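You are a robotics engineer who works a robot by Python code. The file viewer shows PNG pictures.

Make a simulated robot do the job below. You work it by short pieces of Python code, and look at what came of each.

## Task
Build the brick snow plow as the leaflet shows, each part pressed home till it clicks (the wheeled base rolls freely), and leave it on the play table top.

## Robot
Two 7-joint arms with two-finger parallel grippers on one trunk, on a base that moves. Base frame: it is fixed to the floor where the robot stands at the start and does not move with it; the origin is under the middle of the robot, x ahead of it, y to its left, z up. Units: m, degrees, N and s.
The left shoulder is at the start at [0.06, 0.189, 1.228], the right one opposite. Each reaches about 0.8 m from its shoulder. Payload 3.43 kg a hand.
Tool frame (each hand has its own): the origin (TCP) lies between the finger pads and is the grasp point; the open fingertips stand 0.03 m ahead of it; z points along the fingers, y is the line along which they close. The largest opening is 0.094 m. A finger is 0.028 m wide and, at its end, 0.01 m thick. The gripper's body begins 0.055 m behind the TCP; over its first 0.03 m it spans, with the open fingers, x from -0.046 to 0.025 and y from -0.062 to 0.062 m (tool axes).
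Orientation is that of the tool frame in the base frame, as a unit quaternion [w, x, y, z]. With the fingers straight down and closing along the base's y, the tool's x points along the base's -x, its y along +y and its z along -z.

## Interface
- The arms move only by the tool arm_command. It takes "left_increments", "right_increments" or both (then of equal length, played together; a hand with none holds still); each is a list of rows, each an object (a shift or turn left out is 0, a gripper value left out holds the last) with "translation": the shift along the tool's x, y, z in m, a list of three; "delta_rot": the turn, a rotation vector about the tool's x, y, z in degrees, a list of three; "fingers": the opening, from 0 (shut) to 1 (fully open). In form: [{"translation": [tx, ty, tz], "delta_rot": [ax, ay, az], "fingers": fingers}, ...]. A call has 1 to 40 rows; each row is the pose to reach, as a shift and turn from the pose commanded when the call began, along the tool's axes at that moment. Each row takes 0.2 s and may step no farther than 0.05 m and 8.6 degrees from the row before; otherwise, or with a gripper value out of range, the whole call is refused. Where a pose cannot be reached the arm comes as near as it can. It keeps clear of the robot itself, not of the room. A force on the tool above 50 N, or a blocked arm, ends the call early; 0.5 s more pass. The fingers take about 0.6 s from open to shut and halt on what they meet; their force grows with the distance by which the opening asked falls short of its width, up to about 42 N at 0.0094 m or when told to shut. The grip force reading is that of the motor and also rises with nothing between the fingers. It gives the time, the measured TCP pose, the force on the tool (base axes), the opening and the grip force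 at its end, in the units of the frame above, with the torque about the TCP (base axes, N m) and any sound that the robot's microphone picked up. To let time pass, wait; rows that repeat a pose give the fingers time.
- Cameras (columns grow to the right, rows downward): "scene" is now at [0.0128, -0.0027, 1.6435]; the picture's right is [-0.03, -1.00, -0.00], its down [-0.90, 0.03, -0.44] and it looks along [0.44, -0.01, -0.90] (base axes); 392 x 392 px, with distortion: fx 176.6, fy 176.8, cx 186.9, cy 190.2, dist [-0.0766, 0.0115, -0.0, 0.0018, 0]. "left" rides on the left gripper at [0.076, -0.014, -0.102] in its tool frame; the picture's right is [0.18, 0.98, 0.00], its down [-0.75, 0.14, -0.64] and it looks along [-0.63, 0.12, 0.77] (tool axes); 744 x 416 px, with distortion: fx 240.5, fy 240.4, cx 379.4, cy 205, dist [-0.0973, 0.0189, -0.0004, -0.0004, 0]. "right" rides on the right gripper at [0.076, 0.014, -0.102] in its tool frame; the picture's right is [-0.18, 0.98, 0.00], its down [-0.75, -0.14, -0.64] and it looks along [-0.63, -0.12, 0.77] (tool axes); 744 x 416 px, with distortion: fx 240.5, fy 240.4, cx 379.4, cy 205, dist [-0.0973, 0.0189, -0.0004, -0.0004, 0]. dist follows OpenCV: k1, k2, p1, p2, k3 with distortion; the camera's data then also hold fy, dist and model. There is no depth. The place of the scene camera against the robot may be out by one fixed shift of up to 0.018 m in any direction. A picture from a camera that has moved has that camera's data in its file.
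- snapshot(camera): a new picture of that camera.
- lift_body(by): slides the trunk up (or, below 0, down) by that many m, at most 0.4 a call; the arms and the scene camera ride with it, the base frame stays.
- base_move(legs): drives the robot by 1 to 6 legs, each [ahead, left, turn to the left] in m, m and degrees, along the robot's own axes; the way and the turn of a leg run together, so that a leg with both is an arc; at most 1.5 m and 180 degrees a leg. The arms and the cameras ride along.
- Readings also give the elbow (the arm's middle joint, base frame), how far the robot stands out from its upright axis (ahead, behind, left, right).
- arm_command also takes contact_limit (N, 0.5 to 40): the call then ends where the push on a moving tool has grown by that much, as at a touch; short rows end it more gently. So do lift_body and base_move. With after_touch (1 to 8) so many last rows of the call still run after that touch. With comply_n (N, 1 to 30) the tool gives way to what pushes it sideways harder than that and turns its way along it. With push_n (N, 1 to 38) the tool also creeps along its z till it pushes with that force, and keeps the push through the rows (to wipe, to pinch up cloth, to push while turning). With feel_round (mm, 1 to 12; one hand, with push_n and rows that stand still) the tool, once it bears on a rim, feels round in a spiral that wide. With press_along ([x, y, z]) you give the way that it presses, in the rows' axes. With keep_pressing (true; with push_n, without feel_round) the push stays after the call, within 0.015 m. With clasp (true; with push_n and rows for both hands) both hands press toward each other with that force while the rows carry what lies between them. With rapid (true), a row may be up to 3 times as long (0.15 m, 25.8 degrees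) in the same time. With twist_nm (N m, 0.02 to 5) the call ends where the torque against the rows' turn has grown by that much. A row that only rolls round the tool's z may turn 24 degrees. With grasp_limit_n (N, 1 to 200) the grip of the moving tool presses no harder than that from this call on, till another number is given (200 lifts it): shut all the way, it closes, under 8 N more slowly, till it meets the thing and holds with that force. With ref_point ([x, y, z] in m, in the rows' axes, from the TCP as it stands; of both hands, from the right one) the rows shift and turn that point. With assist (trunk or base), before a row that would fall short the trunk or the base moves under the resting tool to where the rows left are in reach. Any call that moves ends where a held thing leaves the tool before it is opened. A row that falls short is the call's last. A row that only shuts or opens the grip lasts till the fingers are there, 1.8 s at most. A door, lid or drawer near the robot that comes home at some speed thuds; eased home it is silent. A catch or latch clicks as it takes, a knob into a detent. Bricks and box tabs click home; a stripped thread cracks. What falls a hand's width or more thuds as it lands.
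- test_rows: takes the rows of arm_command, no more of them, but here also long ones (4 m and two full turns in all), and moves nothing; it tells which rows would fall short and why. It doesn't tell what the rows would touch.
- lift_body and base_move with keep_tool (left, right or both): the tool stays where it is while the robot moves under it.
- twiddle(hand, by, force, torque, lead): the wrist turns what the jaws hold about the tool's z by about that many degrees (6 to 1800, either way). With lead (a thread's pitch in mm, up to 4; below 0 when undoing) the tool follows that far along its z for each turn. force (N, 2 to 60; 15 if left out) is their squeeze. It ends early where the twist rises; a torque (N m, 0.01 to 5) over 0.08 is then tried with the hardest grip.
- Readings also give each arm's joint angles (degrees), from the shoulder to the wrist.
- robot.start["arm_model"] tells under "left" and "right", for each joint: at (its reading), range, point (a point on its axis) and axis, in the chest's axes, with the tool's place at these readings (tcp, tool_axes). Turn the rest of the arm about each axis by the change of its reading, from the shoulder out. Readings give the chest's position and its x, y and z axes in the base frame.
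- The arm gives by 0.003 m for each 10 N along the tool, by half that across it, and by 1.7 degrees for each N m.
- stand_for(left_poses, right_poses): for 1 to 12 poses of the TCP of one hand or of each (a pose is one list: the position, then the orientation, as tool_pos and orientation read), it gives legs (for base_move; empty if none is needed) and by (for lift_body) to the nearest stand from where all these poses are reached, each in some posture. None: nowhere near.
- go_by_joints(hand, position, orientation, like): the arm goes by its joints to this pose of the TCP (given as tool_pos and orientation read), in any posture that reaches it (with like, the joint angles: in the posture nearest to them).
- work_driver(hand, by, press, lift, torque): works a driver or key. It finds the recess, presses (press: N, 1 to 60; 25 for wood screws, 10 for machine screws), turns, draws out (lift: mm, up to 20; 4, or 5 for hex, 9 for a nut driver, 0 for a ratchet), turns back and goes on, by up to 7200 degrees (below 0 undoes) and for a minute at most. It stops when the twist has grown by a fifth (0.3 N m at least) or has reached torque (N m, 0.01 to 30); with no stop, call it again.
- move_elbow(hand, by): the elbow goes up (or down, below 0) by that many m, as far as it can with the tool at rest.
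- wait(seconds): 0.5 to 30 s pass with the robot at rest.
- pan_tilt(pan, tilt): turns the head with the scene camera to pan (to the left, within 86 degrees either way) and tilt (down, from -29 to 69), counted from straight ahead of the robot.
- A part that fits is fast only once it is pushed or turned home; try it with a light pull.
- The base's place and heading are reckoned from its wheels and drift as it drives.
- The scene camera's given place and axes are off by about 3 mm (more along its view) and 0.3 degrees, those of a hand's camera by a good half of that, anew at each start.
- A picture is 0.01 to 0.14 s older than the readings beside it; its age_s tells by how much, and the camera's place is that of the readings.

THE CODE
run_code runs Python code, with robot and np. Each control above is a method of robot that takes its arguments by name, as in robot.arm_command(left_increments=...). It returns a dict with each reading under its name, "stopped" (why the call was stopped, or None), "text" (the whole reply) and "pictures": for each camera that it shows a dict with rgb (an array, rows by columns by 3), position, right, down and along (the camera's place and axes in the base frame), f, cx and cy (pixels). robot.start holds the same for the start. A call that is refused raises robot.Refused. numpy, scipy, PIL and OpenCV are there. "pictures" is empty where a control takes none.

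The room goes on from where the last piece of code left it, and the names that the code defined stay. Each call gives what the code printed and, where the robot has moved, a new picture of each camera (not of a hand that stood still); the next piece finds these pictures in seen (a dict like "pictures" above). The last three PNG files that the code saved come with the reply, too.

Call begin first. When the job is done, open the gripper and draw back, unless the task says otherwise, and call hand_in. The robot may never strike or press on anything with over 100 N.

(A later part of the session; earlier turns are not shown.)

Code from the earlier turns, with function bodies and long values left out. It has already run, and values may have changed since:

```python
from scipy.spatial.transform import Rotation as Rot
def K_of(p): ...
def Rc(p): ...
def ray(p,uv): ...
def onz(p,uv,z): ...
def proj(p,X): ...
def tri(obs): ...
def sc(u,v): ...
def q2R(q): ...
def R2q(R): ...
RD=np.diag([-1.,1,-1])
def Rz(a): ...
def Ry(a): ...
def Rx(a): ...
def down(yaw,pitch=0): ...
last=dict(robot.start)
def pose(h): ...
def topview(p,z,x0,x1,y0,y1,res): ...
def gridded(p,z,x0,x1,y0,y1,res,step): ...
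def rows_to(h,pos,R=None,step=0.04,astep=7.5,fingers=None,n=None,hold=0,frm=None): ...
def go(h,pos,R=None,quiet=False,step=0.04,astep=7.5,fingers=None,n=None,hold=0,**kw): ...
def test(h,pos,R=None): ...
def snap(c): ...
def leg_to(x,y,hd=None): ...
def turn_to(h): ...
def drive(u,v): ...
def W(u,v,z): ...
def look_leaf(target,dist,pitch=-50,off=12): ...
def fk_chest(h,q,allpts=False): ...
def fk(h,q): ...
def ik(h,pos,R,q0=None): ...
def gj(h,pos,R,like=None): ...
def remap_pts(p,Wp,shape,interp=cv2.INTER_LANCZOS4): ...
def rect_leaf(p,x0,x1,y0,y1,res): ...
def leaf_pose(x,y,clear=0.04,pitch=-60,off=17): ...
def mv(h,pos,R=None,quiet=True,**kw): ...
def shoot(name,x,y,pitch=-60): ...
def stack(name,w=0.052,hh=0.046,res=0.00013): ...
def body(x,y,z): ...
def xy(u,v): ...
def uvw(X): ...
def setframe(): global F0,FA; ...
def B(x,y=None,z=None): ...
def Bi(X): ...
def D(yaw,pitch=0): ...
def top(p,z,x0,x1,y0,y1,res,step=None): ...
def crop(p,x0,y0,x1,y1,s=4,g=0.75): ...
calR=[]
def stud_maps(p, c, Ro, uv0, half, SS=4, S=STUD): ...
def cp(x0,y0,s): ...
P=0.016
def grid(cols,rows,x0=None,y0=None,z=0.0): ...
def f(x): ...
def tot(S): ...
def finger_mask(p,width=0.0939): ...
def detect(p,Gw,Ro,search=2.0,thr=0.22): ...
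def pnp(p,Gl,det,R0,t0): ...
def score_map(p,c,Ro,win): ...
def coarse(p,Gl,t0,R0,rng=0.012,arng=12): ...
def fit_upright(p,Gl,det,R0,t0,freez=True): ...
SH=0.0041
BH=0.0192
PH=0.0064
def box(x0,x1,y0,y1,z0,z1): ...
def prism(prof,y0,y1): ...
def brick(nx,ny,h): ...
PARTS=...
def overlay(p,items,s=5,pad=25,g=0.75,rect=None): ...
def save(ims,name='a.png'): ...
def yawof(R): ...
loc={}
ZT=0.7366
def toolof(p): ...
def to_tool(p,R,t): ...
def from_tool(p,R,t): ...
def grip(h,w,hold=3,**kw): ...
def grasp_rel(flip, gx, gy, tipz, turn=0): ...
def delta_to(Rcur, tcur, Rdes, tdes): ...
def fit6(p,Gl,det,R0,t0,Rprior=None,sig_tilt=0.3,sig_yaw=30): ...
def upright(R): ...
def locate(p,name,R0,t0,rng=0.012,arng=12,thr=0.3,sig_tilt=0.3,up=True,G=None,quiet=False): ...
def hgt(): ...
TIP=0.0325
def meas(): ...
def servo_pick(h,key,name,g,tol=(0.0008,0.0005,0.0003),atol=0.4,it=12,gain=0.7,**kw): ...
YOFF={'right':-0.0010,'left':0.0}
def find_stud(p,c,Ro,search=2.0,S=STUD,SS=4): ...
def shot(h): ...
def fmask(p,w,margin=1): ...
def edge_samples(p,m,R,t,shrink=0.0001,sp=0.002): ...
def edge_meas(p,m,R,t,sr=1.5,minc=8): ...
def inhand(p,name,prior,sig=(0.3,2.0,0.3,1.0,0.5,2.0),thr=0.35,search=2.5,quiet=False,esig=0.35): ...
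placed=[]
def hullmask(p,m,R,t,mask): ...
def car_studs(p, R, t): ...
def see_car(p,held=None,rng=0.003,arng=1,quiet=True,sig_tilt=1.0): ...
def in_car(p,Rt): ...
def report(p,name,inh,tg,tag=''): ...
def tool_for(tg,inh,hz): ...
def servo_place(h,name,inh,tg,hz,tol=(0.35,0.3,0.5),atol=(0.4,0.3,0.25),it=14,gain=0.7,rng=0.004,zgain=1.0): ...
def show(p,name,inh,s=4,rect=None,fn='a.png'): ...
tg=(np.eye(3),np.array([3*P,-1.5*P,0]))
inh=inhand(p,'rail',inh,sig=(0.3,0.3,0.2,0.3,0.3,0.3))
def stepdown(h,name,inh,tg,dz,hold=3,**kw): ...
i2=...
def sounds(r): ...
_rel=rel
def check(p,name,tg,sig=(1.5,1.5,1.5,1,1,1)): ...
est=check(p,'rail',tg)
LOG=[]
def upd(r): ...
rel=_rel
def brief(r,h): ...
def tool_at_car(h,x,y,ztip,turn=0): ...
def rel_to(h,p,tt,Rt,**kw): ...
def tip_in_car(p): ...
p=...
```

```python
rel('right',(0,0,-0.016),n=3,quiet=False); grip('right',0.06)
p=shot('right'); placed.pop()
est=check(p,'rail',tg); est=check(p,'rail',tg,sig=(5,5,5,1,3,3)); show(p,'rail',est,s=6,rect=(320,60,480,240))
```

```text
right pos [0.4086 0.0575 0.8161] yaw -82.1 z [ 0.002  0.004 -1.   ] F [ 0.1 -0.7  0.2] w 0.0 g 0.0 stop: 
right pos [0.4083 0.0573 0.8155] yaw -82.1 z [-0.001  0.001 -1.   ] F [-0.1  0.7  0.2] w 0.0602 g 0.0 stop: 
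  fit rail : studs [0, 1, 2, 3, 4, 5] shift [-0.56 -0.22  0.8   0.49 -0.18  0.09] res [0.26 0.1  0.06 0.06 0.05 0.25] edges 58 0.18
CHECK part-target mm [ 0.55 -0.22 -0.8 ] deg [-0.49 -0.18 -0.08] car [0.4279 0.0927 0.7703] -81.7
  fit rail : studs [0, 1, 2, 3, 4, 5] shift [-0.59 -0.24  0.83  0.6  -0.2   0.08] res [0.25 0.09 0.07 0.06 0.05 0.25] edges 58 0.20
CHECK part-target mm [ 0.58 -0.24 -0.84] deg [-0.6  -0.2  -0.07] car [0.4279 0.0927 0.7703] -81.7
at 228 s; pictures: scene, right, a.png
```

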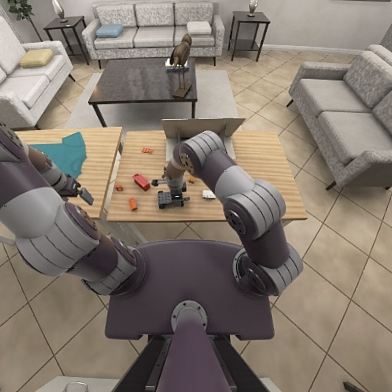

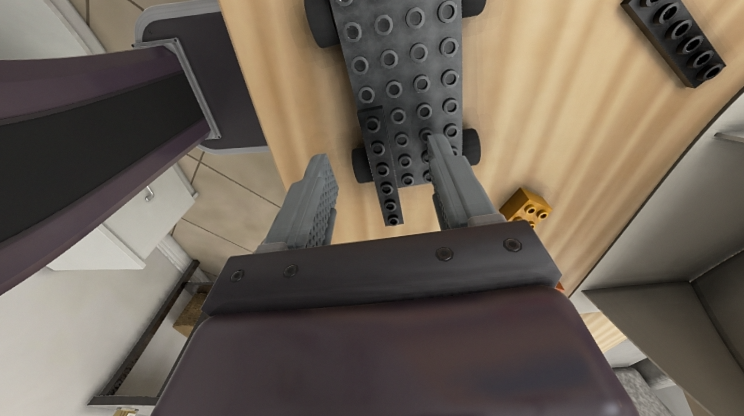

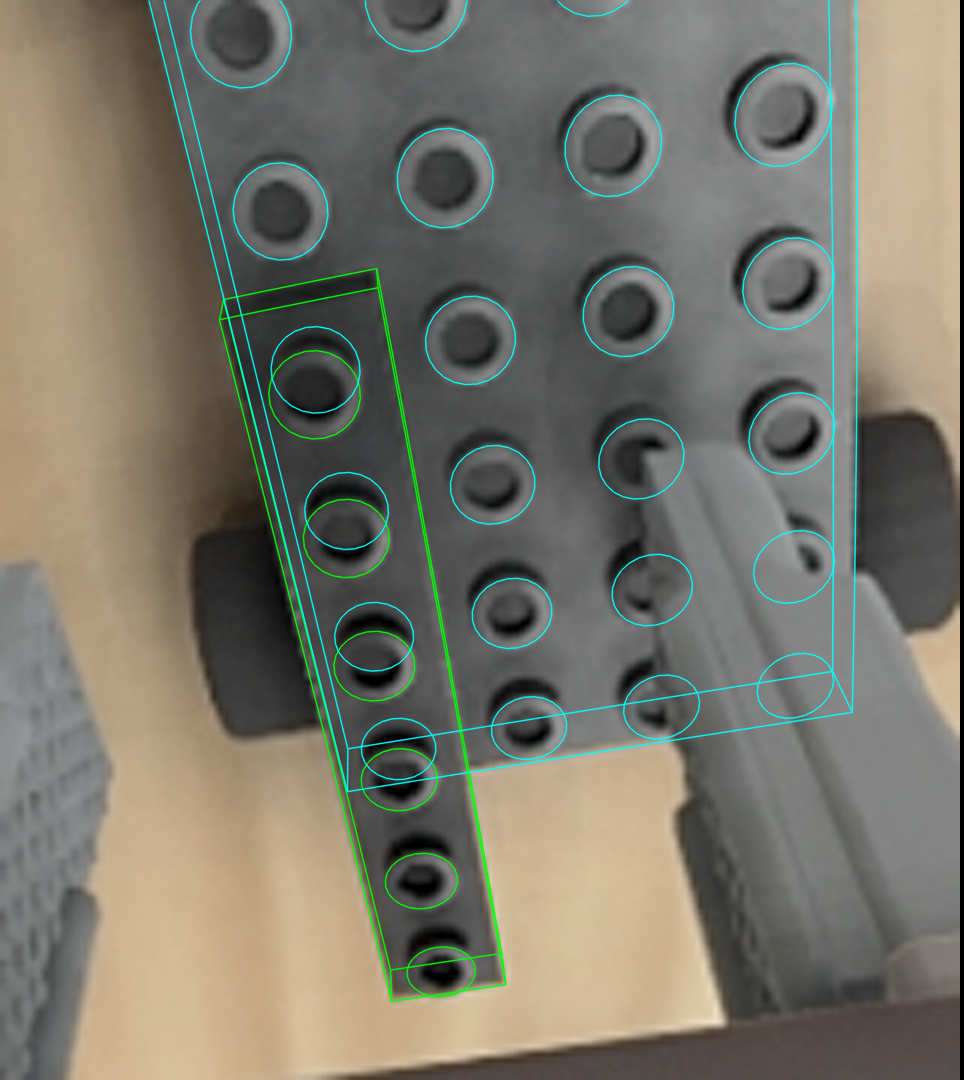

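```python
R,t=loc['car']
est=inhand(p,'rail',to_tool(p,R@tg[0],R@tg[1]+t),sig=(3,3,3,0.3,0.3,1),esig=100); report(p,'rail',est,tg)
def edge_offsets(p,name,R,t):
    m=PARTS[name]; X,eu,nn=edge_meas(p,m,R,t); uv=proj(p,X@R.T+t); d=((eu-uv)*nn).sum(1)
    for a,b in m['E']:
        L=np.linalg.norm(b-a); u=(b-a)/L; dist=np.linalg.norm(np.cross(X-a,u),axis=1); s=dist<0.0003
        if s.sum()<3: continue
        J=[np.median(((proj(p,(X[s]+e*0.001)@R.T+t)-uv[s])*nn[s]).sum(1)) for e in np.eye(3)]
        print(np.round(a*1000,1),np.round(b*1000,1),s.sum(),'px %.2f'%np.median(d[s]),'px/mm',np.round(J,2))
edge_offsets(p,'rail',R@tg[0],R@tg[1]+t)
print('car'); edge_offsets(calR[0],'car',*locate(calR[0],'car',*loc['car'],rng=0.004,arng=1))
q=shot('right')
```

```text
fit rail : studs [0, 1, 2, 3, 4, 5] shift [-0.05 -0.09  0.08  0.    0.14  0.25] res [0.03 0.03 0.07 0.04 0.07 0.11] edges 59 0.30
 part-target mm [ 0.05 -0.09 -0.08] deg [-0.    0.14 -0.25] car [0.4279 0.0927 0.7703] -81.7
[-48.   8.   0.] [-48.  -8.   0.] 6 px -0.60 px/mm [-1.65 -0.   -0.49]
[-48.    8.    6.4] [-48.   -8.    6.4] 6 px -0.50 px/mm [-1.7  -0.   -0.52]
[48.  -8.   6.4] [-48.   -8.    6.4] 46 px 0.00 px/mm [-0.    1.4  -0.22]
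car
car q 0.71 n 31 [0.4264 0.0904 0.7693] ypr [-81.97  -0.11   0.01] res 0.04
[-64.  32.   0.] [-64. -32.   0.] 20 px -0.05 px/mm [-1.42 -0.    0.36]
[ 64.  -32.   -9.6] [-64.  -32.   -9.6] 57 px 0.00 px/mm [0.   1.37 0.38]
[ 64. -32.   0.] [-64. -32.   0.] 58 px 0.40 px/mm [0.   1.42 0.41]
[64. 32.  0.] [-64.  32.   0.] 41 px -0.20 px/mm [0.   0.98 0.64]
[64. 32.  0.] [ 64. -32.   0.] 29 px 0.20 px/mm [-1.08  0.   -0.53]
at 228 s; pictures: none, as the robot has not moved
```

```python
placed.append(('rail',np.eye(3),tg[1].copy()))
edge_samples.__defaults__=(0.00028,0.002)
inhand.__defaults__=((0.3,2.0,0.3,1.0,0.5,2.0),0.35,2.5,False,0.7)
p0,R0=pose('right'); mv('right',np.r_[p0[:2],0.88],R0)
mv('right',B(0.42,0.0,0.90),D(-35))
r=upd(robot.base_move(legs=[[0.10,0.08,0]])); print(r['robot x, y, heading'],Bi(np.r_[r['robot x, y, heading'][:2],0]),r['stopped'])
mv('right',B(0.58,0.13,0.83),D(-35),fingers=0.05/0.094,hold=1); p=shot('right')
loc['rail2']=locate(p,'rail',Rz(FA-33),B(0.60,0.12,ZT),rng=0.014)
save([overlay(p,[(PARTS['rail'],*loc['rail2'])],s=4,pad=50)])
```

```text
[0.0325, -0.074, 15.3] [0.1037 0.0831 0.    ] None
rail q 0.60 n 6 [0.6061 0.1235 0.7371] ypr [-31.08  -0.12   0.  ] res 0.10
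at 234 s; pictures: scene, right, left, a.png
```

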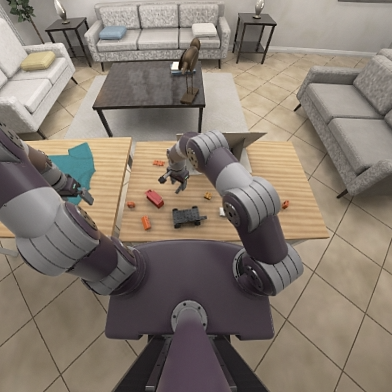

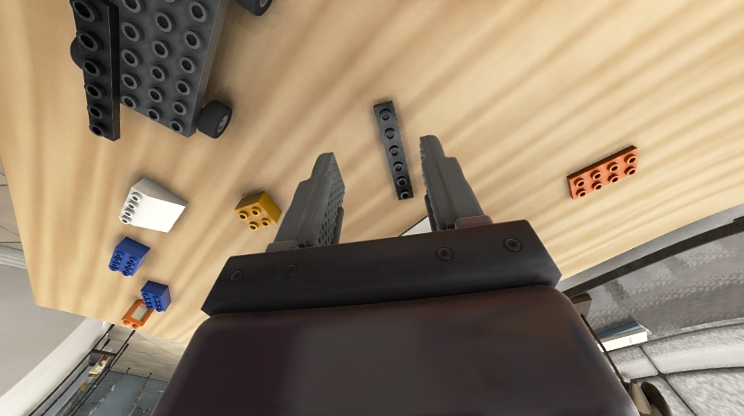

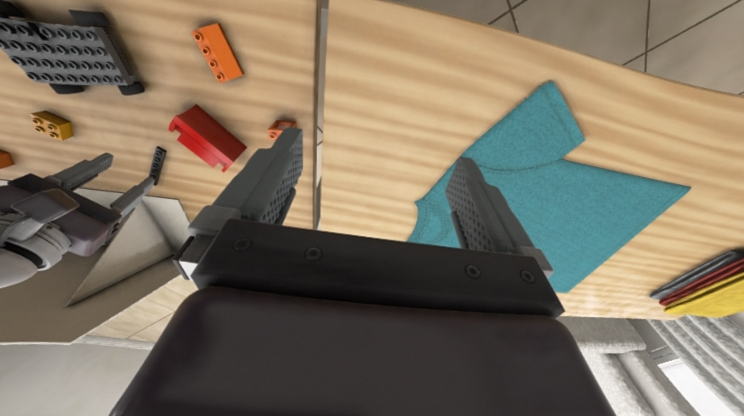

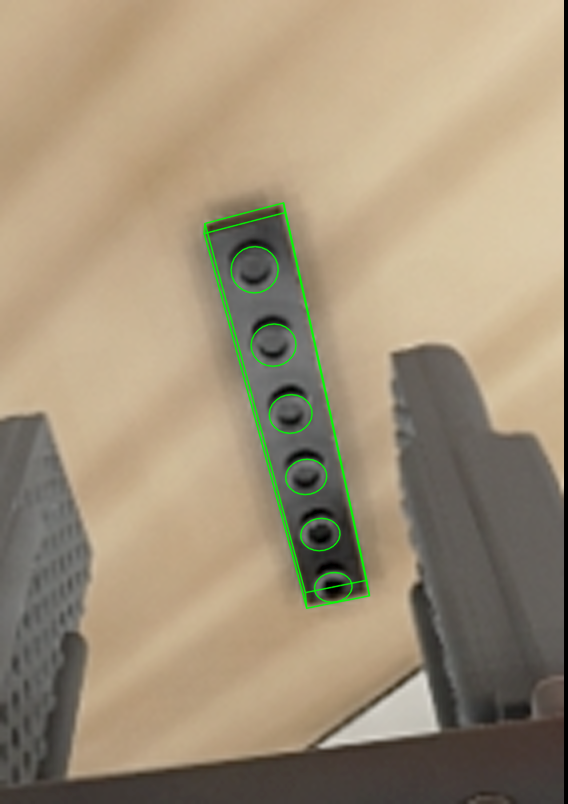

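```python
def gpose(h,flip,gx,gy,tipz,turn=0):
    Rg,tg_=grasp_rel(flip,gx,gy,tipz,turn); return Rg,tg_+[0,YOFF[h],0]
PICS={}
def approach(h,key,name,g,wopen,up=0.03,**kw):
    R0,t0=loc[key]; R0=upright(R0); Rt=R0@g[0].T; tt=t0-Rt@g[1]
    r=mv(h,tt+[0,0,up],Rt,fingers=min(1,wopen/0.094),hold=2)
    p=shot(h); loc[key]=locate(p,name,*loc[key],rng=0.006,arng=3,**kw)
    dp,rv=delta_to(*to_tool(p,*loc[key]),g[0],g[1]+[0,0,up]); rel(h,dp,rv,hold=1)
    return p
def descend_grip(h,key,name,g,wpart,force=25,lift=0.03,tol=(0.0009,0.0005,0.0003),pre_up=0.004,**kw):
    p=shot(h); loc[key]=locate(p,name,*loc[key],rng=0.004,arng=2,quiet=True,**kw)
    dp,rv=delta_to(*to_tool(p,*loc[key]),g[0],g[1]+[0,0,pre_up]); r=rel(h,dp,rv,hold=1,step=0.008,contact_limit=6)
    if r['stopped']: raise RuntimeError('touch on the way down')
    p=servo_pick(h,key,name,g,tol=tol,**kw); PICS[key+'_pre']=p
    pre=to_tool(p,*loc[key])
    grip(h,wpart+0.006)
    r=rel(h,(0,0,0),fingers=0,hold=7,grasp_limit_n=force,quiet=False)
    PICS[key+'_grip']=shot(h)
    rel(h,(0,0,-lift),quiet=False,step=0.015)
    p=shot(h); PICS[key+'_lift']=p
    inh=inhand(p,name,pre); print('  vs plan',*[np.round(a*k,2) for a,k in zip(delta_to(*inh,*g),(1000,1))])
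    return p,pre,inh
g=gpose('right',False,-0.016,0,0.0040)
approach('right','rail2','rail',g,0.045,up=0.025)
p,pre,inh=descend_grip('right','rail2','rail',g,0.016)
save([overlay(p,[(PARTS['rail'],*from_tool(p,*inh))],s=5,rect=(300,70,460,240))])
```

```text
rail q 0.57 n 5 [0.6073 0.1234 0.7372] ypr [-31.13  -0.01   0.  ] res 0.09
  it 0 err mm [-0.43 -0.31  5.85] deg [-0.04 -0.01 -0.04]
  it 4 err mm [0.17 0.34 0.02] deg [-0.09 -0.23 -0.  ]
right pos [0.5926 0.1313 0.7744] yaw -31.1 z [-0.003 -0.001 -1.   ] F [ 0.4 -0.2 -0.7] w 0.0241 g 0.1 stop: 
right pos [0.5929 0.1307 0.7747] yaw -31.0 z [ 0.002  0.004 -1.   ] F [0.3 0.3 2.4] w 0.0148 g 24.8 stop: 
right pos [0.593  0.1302 0.8042] yaw -31.0 z [ 0.002  0.004 -1.   ] F [-0.4 -0.5 -0.6] w 0.0148 g 24.4 stop: 
  fit rail : studs [0, 1, 2, 3] shift [-0.27 -0.46 -0.08 -0.54  0.2   0.29] res [0.09 1.42 0.06 0.09] edges 39 0.10
  vs plan [-0.24 -0.39 -0.13] [-0.63 -0.03  0.29]
at 245 s; pictures: scene, right, a.png
```

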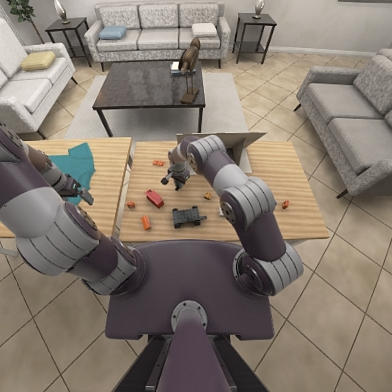

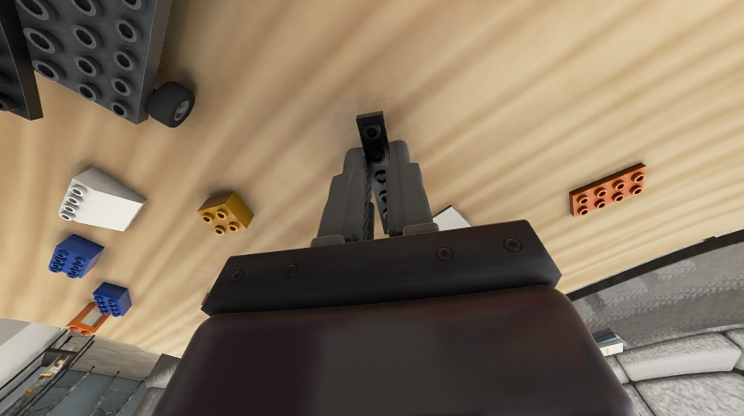

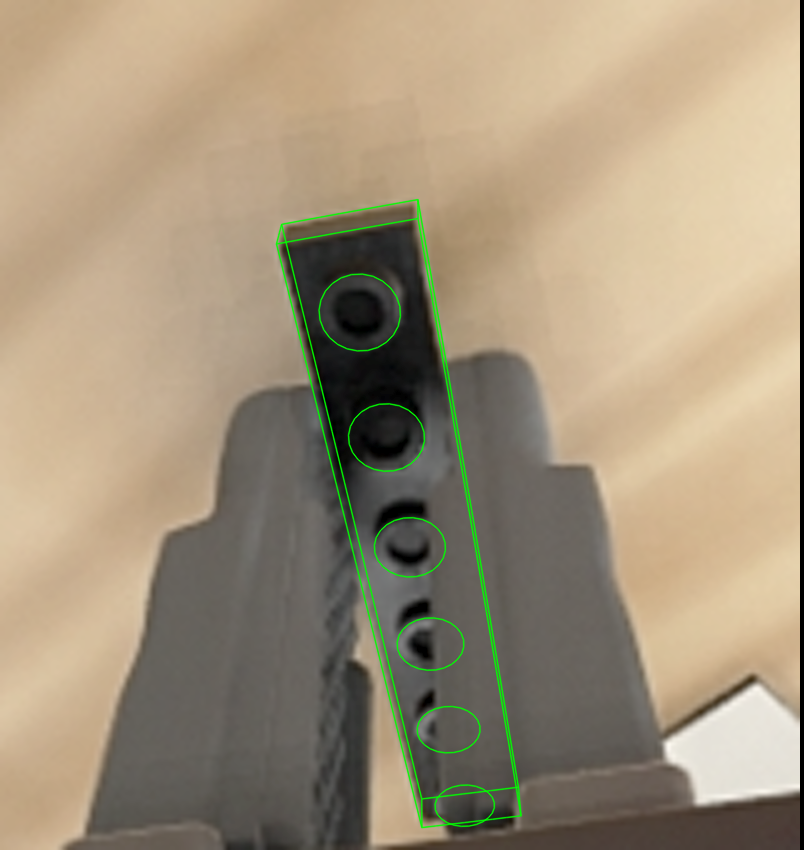

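```python
def carry(h,name,inh,tg,hz=0.025,zsafe=0.87,rng=0.012):
    tt,Rt=tool_for(tg,inh,hz); p0,R0=pose(h); zs=max(zsafe,tt[2],p0[2])
    if zs-p0[2]>0.005: mv(h,np.r_[p0[:2],zs],R0)
    mv(h,np.r_[tt[:2],zs],Rt); mv(h,tt,Rt,hold=1)
    p=shot(h); see_car(p,(name,inh),rng=0.007,arng=3,quiet=False); return p
tg=(np.eye(3),np.array([3*P,1.5*P,0]))
# refresh the car's place after the drive
q=PICS['rail2_lift']; see_car(q,None,rng=0.007,arng=3,quiet=False)
p=carry('right','rail',inh,tg)
show(p,'rail',inh)
```

```text
car q 0.61 n 9 [0.4286 0.0938 0.7685] ypr [-81.48  -0.16  -0.11] res 0.06
car q 0.65 n 23 [0.4279 0.0945 0.7698] ypr [-81.45   0.13  -0.13] res 0.07
at 249 s; pictures: scene, right, a.png
```

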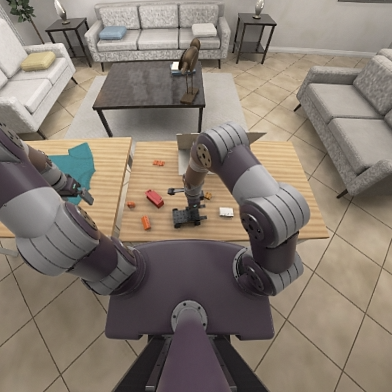

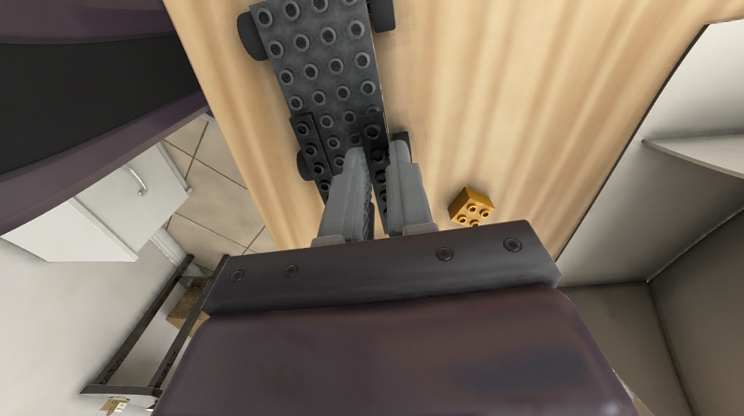

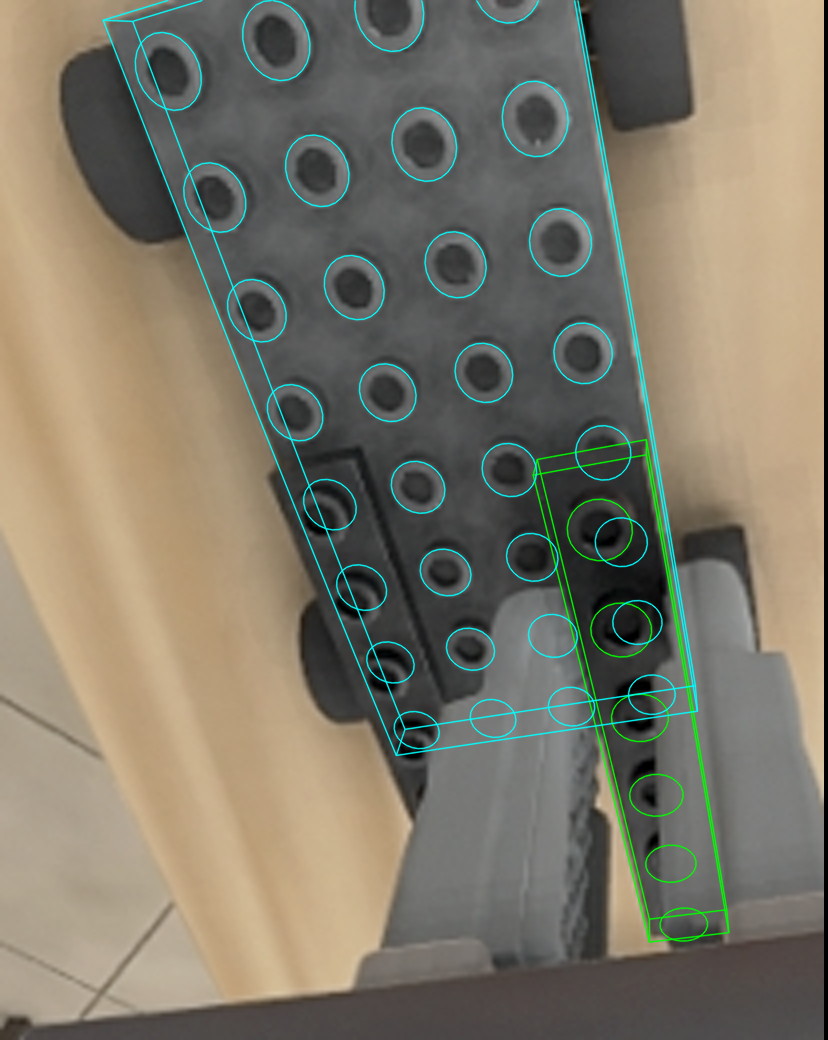

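```python
def press(h,name,inh,tg,fmax=20,dz=0.0015,n=12,zabort=3.0):
    clicked=False
    for i in range(n):
        r,p,e,F=stepdown(h,name,inh,tg,dz)
        if 'click' in r['text']: clicked=True; break
        if F[2]>fmax or r['stopped']: break
        if F[2]>6 and e[2]>zabort: print('resting high'); break
    return clicked,p
p=servo_place('right','rail',inh,tg,0.0056,tol=(0.5,0.35,0.6))
ck,p=press('right','rail',inh,tg,fmax=17)
```

```text
it 0 part-target mm [ 0.45  0.5  24.48] deg [-0.01 -0.3   0.06] car [0.4279 0.0945 0.7698] -81.4
  it 1 part-target mm [-0.26 -0.24  5.75] deg [-0.16  0.18  0.02] car [0.4278 0.0946 0.7687] -81.5
F [ 0.1 -0.3  0.8] T [-0.04  0.01  0.  ] part-target mm [-0.05 -0.07  4.33] deg [-0.07  0.18 -0.26] car [0.4284 0.0942 0.7699] -81.1
F [-0.4 -0.   1.4] T [ 0.01 -0.01  0.01] part-target mm [-0.05 -0.11  4.04] deg [-0.14  0.2  -0.25] car [0.4284 0.094  0.77  ] -81.1
F [ 0.2 -0.4  4.7] T [-0.   -0.01 -0.03] part-target mm [-0.04 -0.14  3.65] deg [-0.08  0.21 -0.23] car [0.4297 0.0922 0.7688] -81.1
F [ 0.6 -0.4  7.7] T [-0.04 -0.    0.05] part-target mm [-0.08 -0.07  3.64] deg [ 0.07  0.11 -0.21] car [0.4297 0.0924 0.7687] -81.2
resting high
at 253 s; pictures: scene, right
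```

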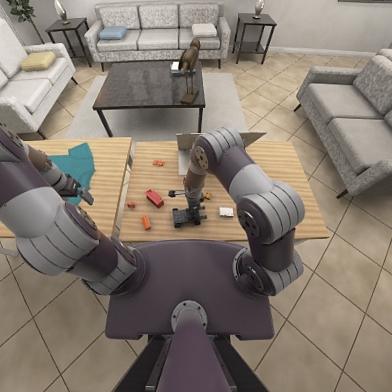

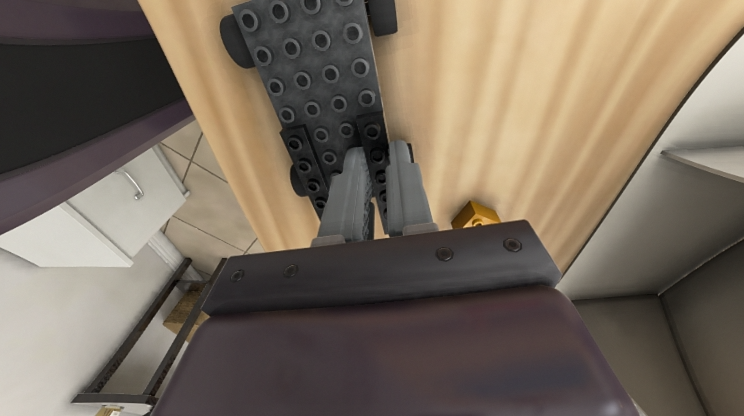

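```python
ck,p=press('right','rail',inh,tg,fmax=17,zabort=9)
i2=inhand(p,'rail',inh,sig=(0.5,0.5,1.5,0.5,1,0.5)); report(p,'rail',i2,tg); print(tip_in_car(p))
```

```text
F [ 0.6 -0.3 10.5] T [-0.02 -0.   -0.03] part-target mm [-0.07 -0.09  2.47] deg [ 0.14  0.2  -0.23] car [0.429  0.0939 0.7691] -81.2
   ## t=254.9 ['heard: click']
right pos [0.4578 0.0658 0.8073] yaw -81.1 z [-0.013  0.002 -1.   ] F [-1.3  0.2 13.1] w 0.0147 g 24.0 stop: 
F [-0.4 -1.3 13.1] T [-0.01 -0.08  0.04] part-target mm [-0.09 -0.11  0.55] deg [ 0.19  0.16 -0.21] car [0.4274 0.0937 0.7691] -81.2
  fit rail : studs [0, 3] shift [-0.07  0.1   0.29  0.3  -0.29 -0.04] res [0.06 0.13] edges 34 0.19
 part-target mm [-0.02 -0.02  0.26] deg [-0.11 -0.13 -0.17] car [0.4274 0.0937 0.7691] -81.2
[31.67 23.96  4.48]
at 255 s; pictures: scene, right
```

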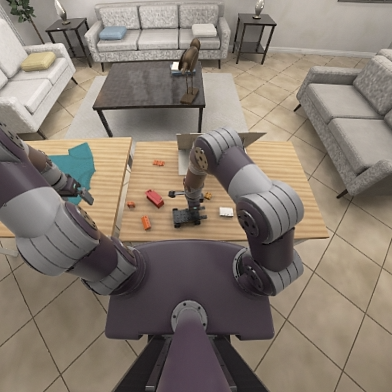

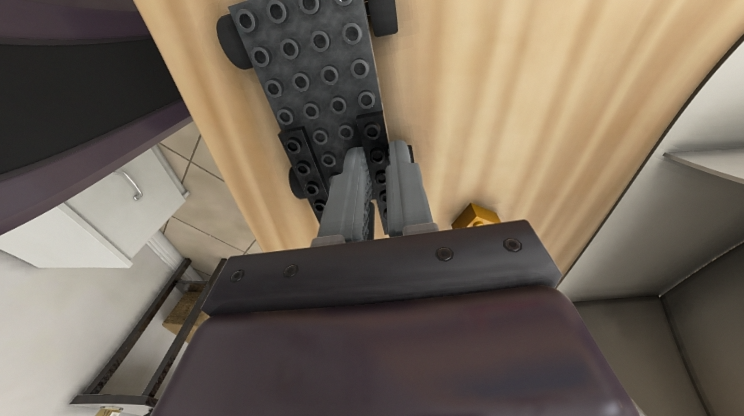

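```python
def release(h,name,tg,wpart,F=None,up=0.014,wlook=None,unload=0.003):
    if unload: rel(h,(0,0,-unload),hold=1)
    grip(h,wpart+0.008)
    rel(h,(0,0,-up),hold=1,n=2)
    if wlook: grip(h,wlook)
    p=shot(h); est=check(p,name,tg); placed.append((name,tg[0].copy(),tg[1].copy())); return p,est
def check(p,name,tg,sig=(2,2,2,0.5,0.5,1)):
    see_car(p,(name,to_tool(p,loc['car'][0]@tg[0],loc['car'][0]@tg[1]+loc['car'][1])))
    R,t=loc['car']; est=inhand(p,name,to_tool(p,R@tg[0],R@tg[1]+t),sig=sig,esig=100 if len(PARTS[name]['G'])>3 else 0.7); report(p,name,est,tg,'CHECK'); return est
p,est=release('right','rail',tg,0.016,wlook=0.06)
im1=overlay(p,[(PARTS['rail'],*from_tool(p,*est))],s=4,rect=(260,40,480,240))
def goabove(h,xy_,yaw,z=0.87,**kw):
    p0,R0=pose(h)
    if z-p0[2]>0.005: mv(h,np.r_[p0[:2],z],R0)
    return mv(h,np.r_[xy_[:2],z],D(yaw),**kw)
loc['blue1']=(upright(loc['blue1'][0])@Rz(180),loc['blue1'][1])
goabove('right',loc['blue1'][1],-2.6)
g=gpose('right',False,0,0,0.0115,turn=90)
approach('right','blue1','blue',g,0.086,up=0.025)
p,pre,inh=descend_grip('right','blue1','blue',g,0.064,force=40,tol=(0.001,0.0007,0.0006))
save([im1,overlay(p,[(PARTS['blue'],*from_tool(p,*inh))],s=4,rect=(280,60,500,240))])
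```

```text
right pos [0.4598 0.0662 0.8058] yaw -81.2 z [-0.014  0.001 -1.   ] F [-0.   0.2  0. ] w 0.0236 g 0.0 stop: 
right pos [0.4585 0.0662 0.8207] yaw -81.1 z [-0.006  0.    -1.   ] F [0.3 0.3 0.4] w 0.0595 g 0.1 stop: 
  fit rail : studs [0, 1, 2, 3, 4, 5] shift [ 0.18 -0.03 -0.37 -0.    0.09  0.25] res [0.04 0.05 0.07 0.04 0.08 0.06] edges 44 0.20
CHECK part-target mm [-0.18 -0.02  0.37] deg [ 0.    0.09 -0.25] car [0.4292 0.0935 0.7701] -81.2
blue q 0.70 n 8 [ 0.4494 -0.2382  0.7378] ypr [-92.58  -0.23   0.26] res 0.04
  it 0 err mm [-1.36  1.17  2.64] deg [0.14 0.03 0.21]
  it 3 err mm [0.   0.2  0.55] deg [ 0.02  0.08 -0.27]
right pos [ 0.4484 -0.2367  0.7812] yaw -2.3 z [ 0.004  0.001 -1.   ] F [-0.7  0.3  0.1] w 0.0695 g 0.1 stop: 
right pos [ 0.4486 -0.2367  0.7815] yaw -2.3 z [ 0.008  0.001 -1.   ] F [ 0.4 -0.2 -0.7] w 0.0623 g 42.2 stop: 
right pos [ 0.4487 -0.2369  0.8103] yaw -2.3 z [ 0.008  0.001 -1.   ] F [-0.3 -0.3 -0.3] w 0.0623 g 41.9 stop: 
  fit blue : studs [0, 1, 2, 3, 4, 5, 6, 7] shift [-0.68 -0.31 -0.44  0.2  -0.2   0.63] res [0.09 0.03 0.03 0.05 0.08 0.06 0.17 0.09] edges 84 0.20
  vs plan [-0.53  0.04  0.11] [ 0.22 -0.11  0.37]
at 272 s; pictures: scene, right, a.png
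```

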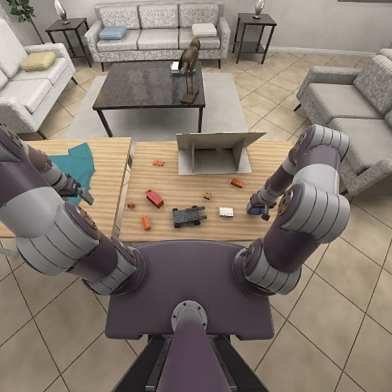

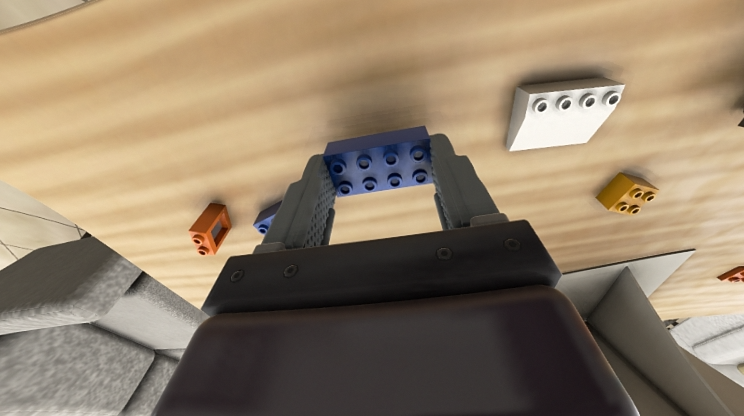

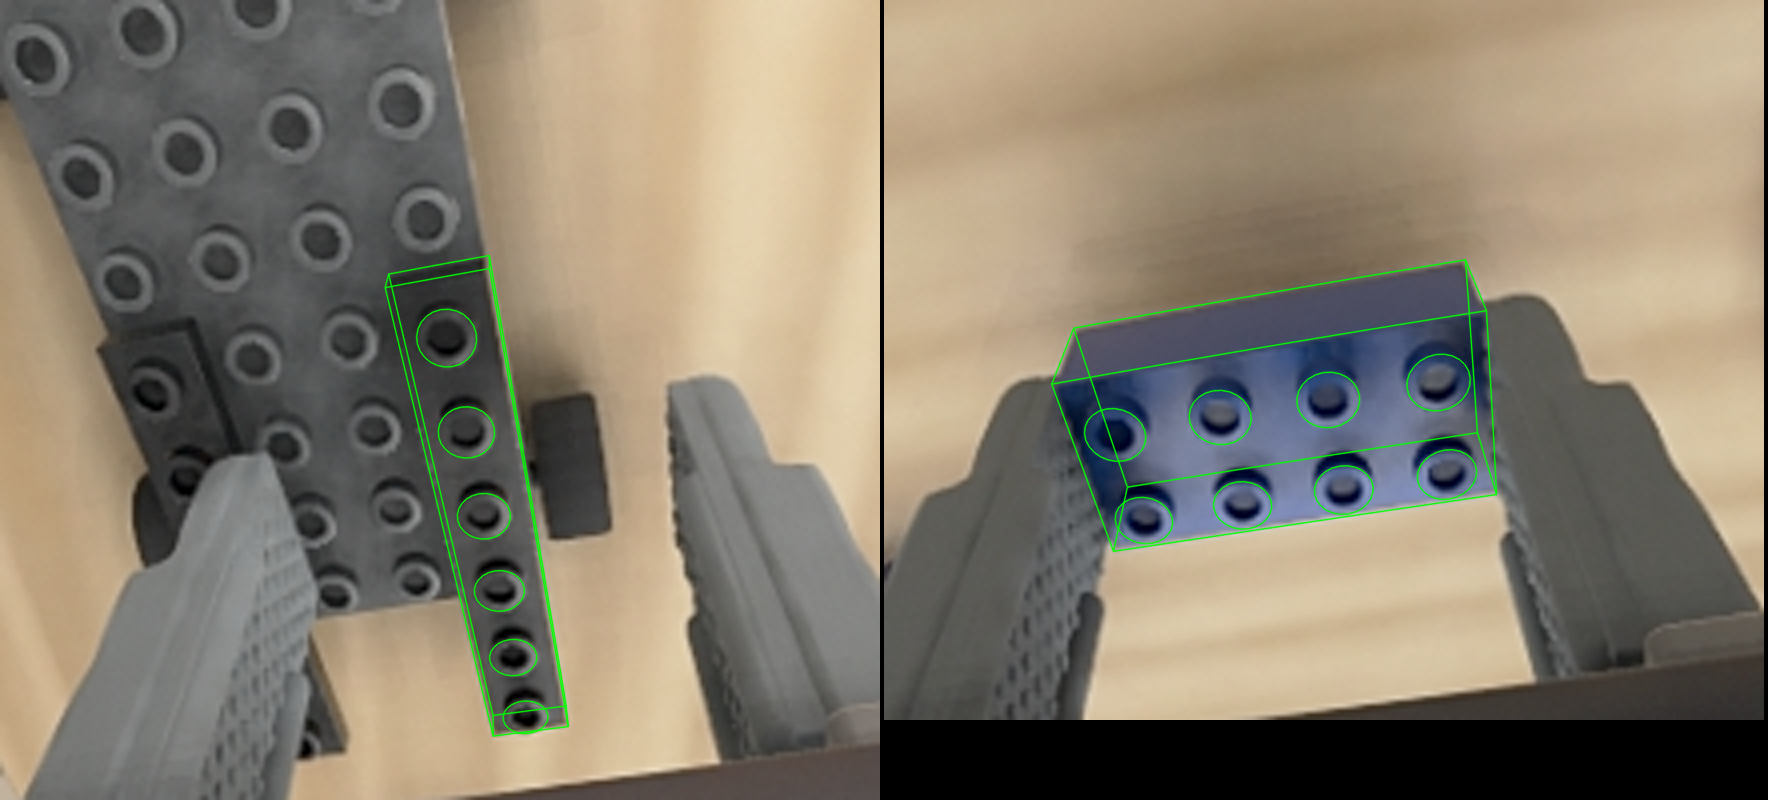

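```python
inh=inhand(p,'blue',inh,sig=(2,2,2,0.5,0.5,1),esig=100); print(*[np.round(a*k,2) for a,k in zip(delta_to(*inh,*g),(1000,1))])
tg=(np.eye(3),np.array([-2*P,P,0]))
p=carry('right','blue',inh,tg)
inh=inhand(p,'blue',inh,sig=(0.5,0.5,0.5,0.3,0.3,0.3),esig=100)
def off(tg,dx=0,dy=0): return (tg[0],tg[1]+[dx/1000,dy/1000,0])
p=servo_place('right','blue',inh,off(tg,-0.4),0.008,tol=(0.35,0.4,0.7))
show(p,'blue',inh)
```

```text
fit blue : studs [0, 1, 2, 3, 4, 5, 6, 7] shift [ 0.18  0.03 -0.27 -0.02 -0.02 -0.  ] res [0.04 0.07 0.04 0.04 0.02 0.09 0.06 0.04] edges 83 0.21
[-0.35  0.06 -0.16] [ 0.2  -0.13  0.37]
car q 0.65 n 25 [0.4296 0.0927 0.7693] ypr [-81.25  -0.31   0.05] res 0.09
  fit blue : studs [0, 1, 2, 3, 4, 5, 6, 7] shift [-0.13 -0.03  0.03  0.06 -0.   -0.02] res [0.15 0.09 0.03 0.06 0.02 0.07 0.04 0.08] edges 80 0.20
  it 0 part-target mm [-2.13  0.12 26.58] deg [0.02 0.6  0.34] car [0.4296 0.0927 0.7693] -81.3
  it 8 part-target mm [-0.02  0.31  7.72] deg [ 0.08 -0.13 -0.04] car [0.4289 0.0939 0.7696] -81.3
at 281 s; pictures: scene, right, a.png
```

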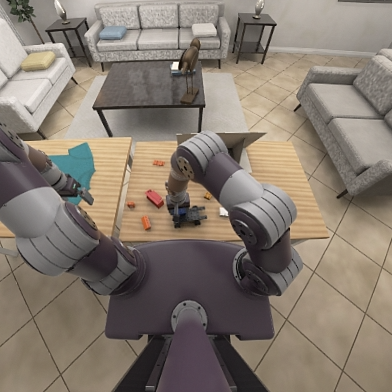

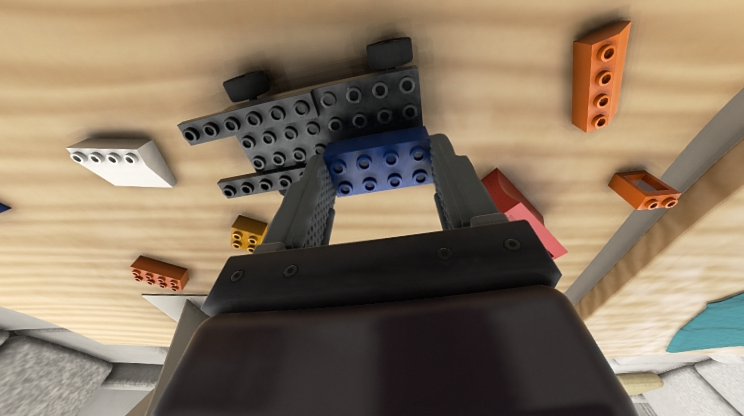

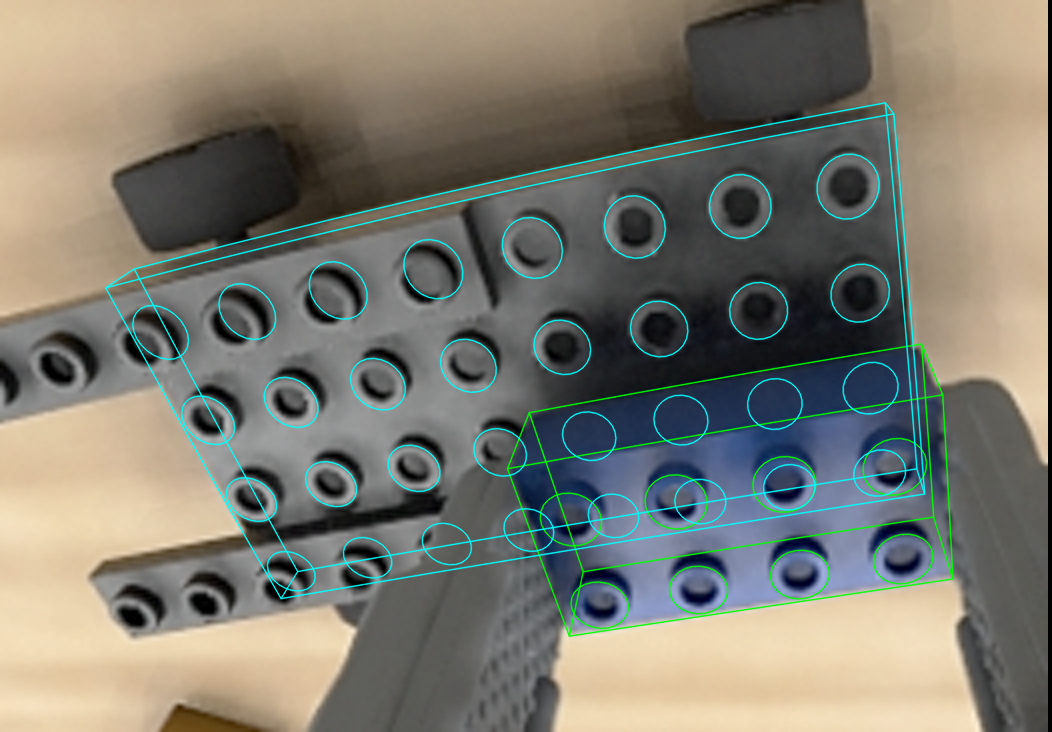

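```python
def press(h,name,inh,tg,fmax=30,dz=0.0015,n=22,zabort=4.6,bias=(0,0),gain=0.6,fhigh=6):
    clicked=False; p=shot(h); see_car(p,(name,inh)); F=np.zeros(3)
    Rp,tp=in_car(p,from_tool(p,*inh)); e=(tp-tg[1])*1000
    for i in range(n):
        t0,R0=toolof(p); Rc_=loc['car'][0]
        if F[2]<2 and e[2]>3.5:
            b=np.array(bias)*(1 if e[2]>5.5 else 0.3); lat=np.clip(-(e[:2]-b)*gain/1000,-0.001,0.001); step=dz if e[2]>7 else dz*0.7
        else: lat=np.zeros(2); step=dz if F[2]<5 else max(dz,0.002)
        r=rel(h,R0.T@upright(Rc_)@np.r_[lat,-step],hold=3); p=shot(h); see_car(p,(name,inh))
        F=loc['car'][0].T@np.array(r[h+'_mean force']); Tq=loc['car'][0].T@np.array(r[h+'_wrist_torque'])
        e,a=report(p,name,inh,tg,'F %s T %s'%(np.round(F,1),np.round(Tq,2)))
        if 'click' in r['text']: clicked=True; break
        if F[2]>fmax or r['stopped']: break
        if F[2]>fhigh and e[2]>zabort: print('resting high'); break
    return clicked,p
ck,p=press('right','blue',inh,tg,bias=(-0.4,0))
i2=inhand(p,'blue',inh,sig=(1,1,2,1,2,1),esig=100); report(p,'blue',i2,tg)
```

```text
F [ 0.1  0.3 -0.3] T [-0.   -0.03 -0.02] part-target mm [-0.15  0.2   6.82] deg [ 0.11 -0.14 -0.08] car [0.4295 0.0934 0.7685] -81.3
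F [ 0.3  0.2 -0.3] T [ 0.   -0.02  0.  ] part-target mm [-1.04  0.09  6.2 ] deg [ 0.07 -0.06 -0.07] car [0.4285 0.0939 0.7686] -81.3
F [ 0.1  0.1 -0.4] T [ 0.   -0.04  0.01] part-target mm [-0.91 -0.15  5.28] deg [ 0.04 -0.11 -0.08] car [0.4294 0.0932 0.7691] -81.3
F [ 0.3 -0.5  0.4] T [ 0.01 -0.03 -0.02] part-target mm [-0.97 -0.36  4.76] deg [ 0.1  -0.08 -0.06] car [0.4286 0.0924 0.7695] -81.3
F [-0.1 -0.2  5.1] T [ 0.04 -0.11 -0.  ] part-target mm [-0.96 -0.31  4.63] deg [ 0.19 -0.21 -0.15] car [0.4291 0.0932 0.7688] -81.3
F [-0.1 -1.4 12.5] T [ 0.03 -0.06 -0.09] part-target mm [-0.95 -0.26  4.58] deg [ 0.27 -0.25 -0.2 ] car [0.4291 0.0935 0.7687] -81.3
F [ 0.2 -3.2 15.7] T [-0.03 -0.11 -0.01] part-target mm [-0.92 -0.24  4.54] deg [ 0.17 -0.3  -0.17] car [0.4292 0.0927 0.7688] -81.3
F [-0.  -1.5 21.1] T [-0.04 -0.35 -0.02] part-target mm [-0.89 -0.24  4.54] deg [ 0.28 -0.32 -0.15] car [0.4291 0.0934 0.7688] -81.3
F [ 0.3 -1.3 17.8] T [-0.01 -0.08 -0.03] part-target mm [ 0.01 -0.19  1.62] deg [ 0.26 -0.02 -0.04] car [0.429  0.0924 0.7695] -81.3
   ## t=290.4 ['heard: click']
right pos [0.4394 0.1276 0.8141] yaw 8.9 z [ 0.     0.002 -1.   ] F [-2.6  0.3 20.4] w 0.0623 g 42.0 stop: 
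F [ 0.4 -2.1 20.2] T [-0.09  0.06  0.05] part-target mm [-0.05 -0.23  0.52] deg [ 0.22  0.09 -0.05] car [0.4294 0.0928 0.7694] -81.4
  fit blue : studs [0, 1, 2, 3, 4, 5, 6, 7] shift [-0.02 -0.03 -0.05  0.1  -0.05  0.02] res [0.09 0.07 0.01 0.05 0.05 0.08 0.07 0.06] edges 78 0.29
 part-target mm [-0.02 -0.21  0.57] deg [ 0.28 -0.01 -0.06] car [0.4294 0.0928 0.7694] -81.4
at 291 s; pictures: scene, right
```

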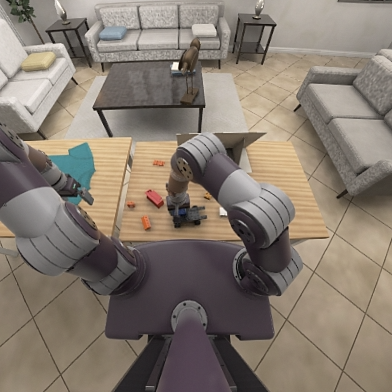

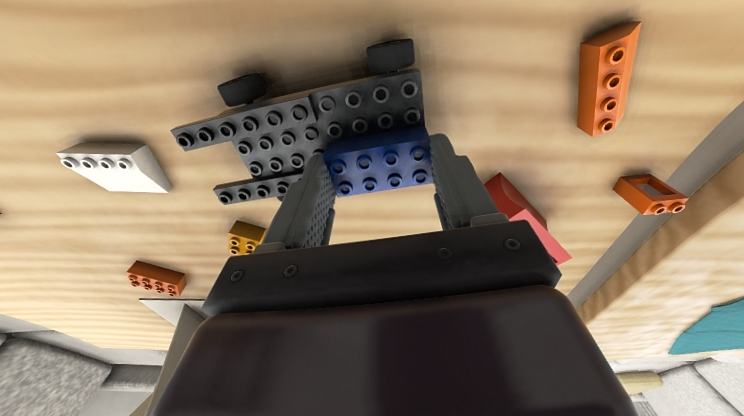

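```python
r,p,e,F=stepdown('right','blue',inh,tg,0.002)
p,est=release('right','blue',tg,0.064,unload=0.005)
im1=overlay(p,[(PARTS['blue'],*from_tool(p,*est))],s=4,rect=(260,40,480,240))
loc['blue2']=(upright(loc['blue2'][0])@Rz(180),loc['blue2'][1])
goabove('right',loc['blue2'][1],16)
g=gpose('right',False,0,0,0.0118,turn=90)
p=approach('right','blue2','blue',g,0.08,up=0.03)
save([im1,overlay(p,[(PARTS['blue'],*loc['blue2'])],s=4,rect=(200,40,500,240))])
```

```text
F [ 0.3 -2.7 28.9] T [-0.15  0.06  0.05] part-target mm [-0.02 -0.21  0.45] deg [ 0.23  0.07 -0.05] car [0.4281 0.0943 0.769 ] -81.2
right pos [0.4391 0.1271 0.8149] yaw 8.9 z [ 0.  0. -1.] F [ 0.1  0.9 -0.4] w 0.0723 g 0.0 stop: 
  fit blue : studs [0, 1, 2, 3, 4, 5, 6, 7] shift [ 0.2   0.06 -0.44 -0.2  -0.2  -0.02] res [0.08 0.11 0.1  0.04 0.05 0.04 0.13 0.1 ] edges 106 0.20
CHECK part-target mm [-0.05 -0.2   0.44] deg [0.2  0.2  0.02] car [0.4293 0.0934 0.7685] -81.3
blue q 0.73 n 8 [ 0.5039 -0.3338  0.738 ] ypr [-73.63  -0.01   0.13] res 0.04
at 301 s; pictures: scene, right
```

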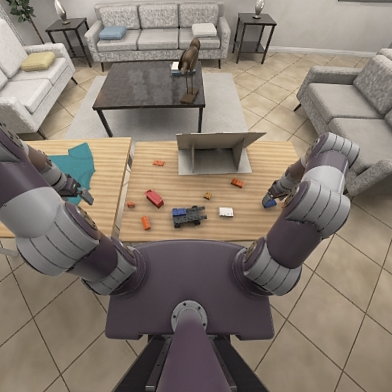

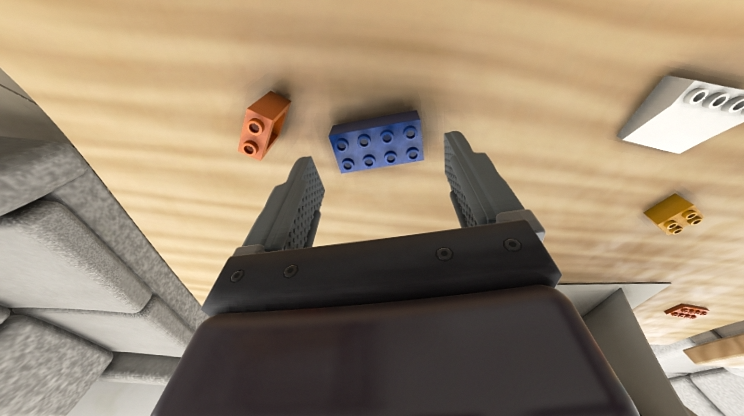

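```python
a=onz(p,(255,127),ZT+2*BH+SH); b=onz(p,(249,148),ZT+2*BH+SH); print(Bi(a),Bi(b),np.linalg.norm(a-b))
d=b-a; loc['win1']=locate(p,'window',Rz(np.degrees(np.arctan2(d[1],d[0]))),np.r_[((a+b)/2)[:2],ZT],rng=0.003,arng=6)
R,t=loc['win1']; V=np.array([e for ee in PARTS['window']['E'] for e in ee])@R.T+t
print(np.unique(np.round((V-loc['blue2'][1])@loc['blue2'][0],4),axis=0))
save([overlay(p,[(PARTS['blue'],*loc['blue2']),(PARTS['window'],*loc['win1'])],s=5,rect=(200,60,480,220))])
```

```text
[ 0.4842 -0.4116  0.7791] [ 0.4987 -0.4187  0.7791] 0.01618685478760432
window q 0.63 n 2 [ 0.4928 -0.4113  0.7382] ypr [-24.56  -0.     0.  ] res 0.00
[[ 0.0547 -0.0393  0.0003]
 [ 0.0547 -0.0392  0.0387]
 [ 0.0668 -0.0498  0.0003]
 [ 0.0668 -0.0497  0.0387]
 [ 0.0757 -0.0151  0.0002]
 [ 0.0757 -0.015   0.0386]
 [ 0.0878 -0.0256  0.0003]
 [ 0.0878 -0.0255  0.0387]]
at 301 s; pictures: a.png
```

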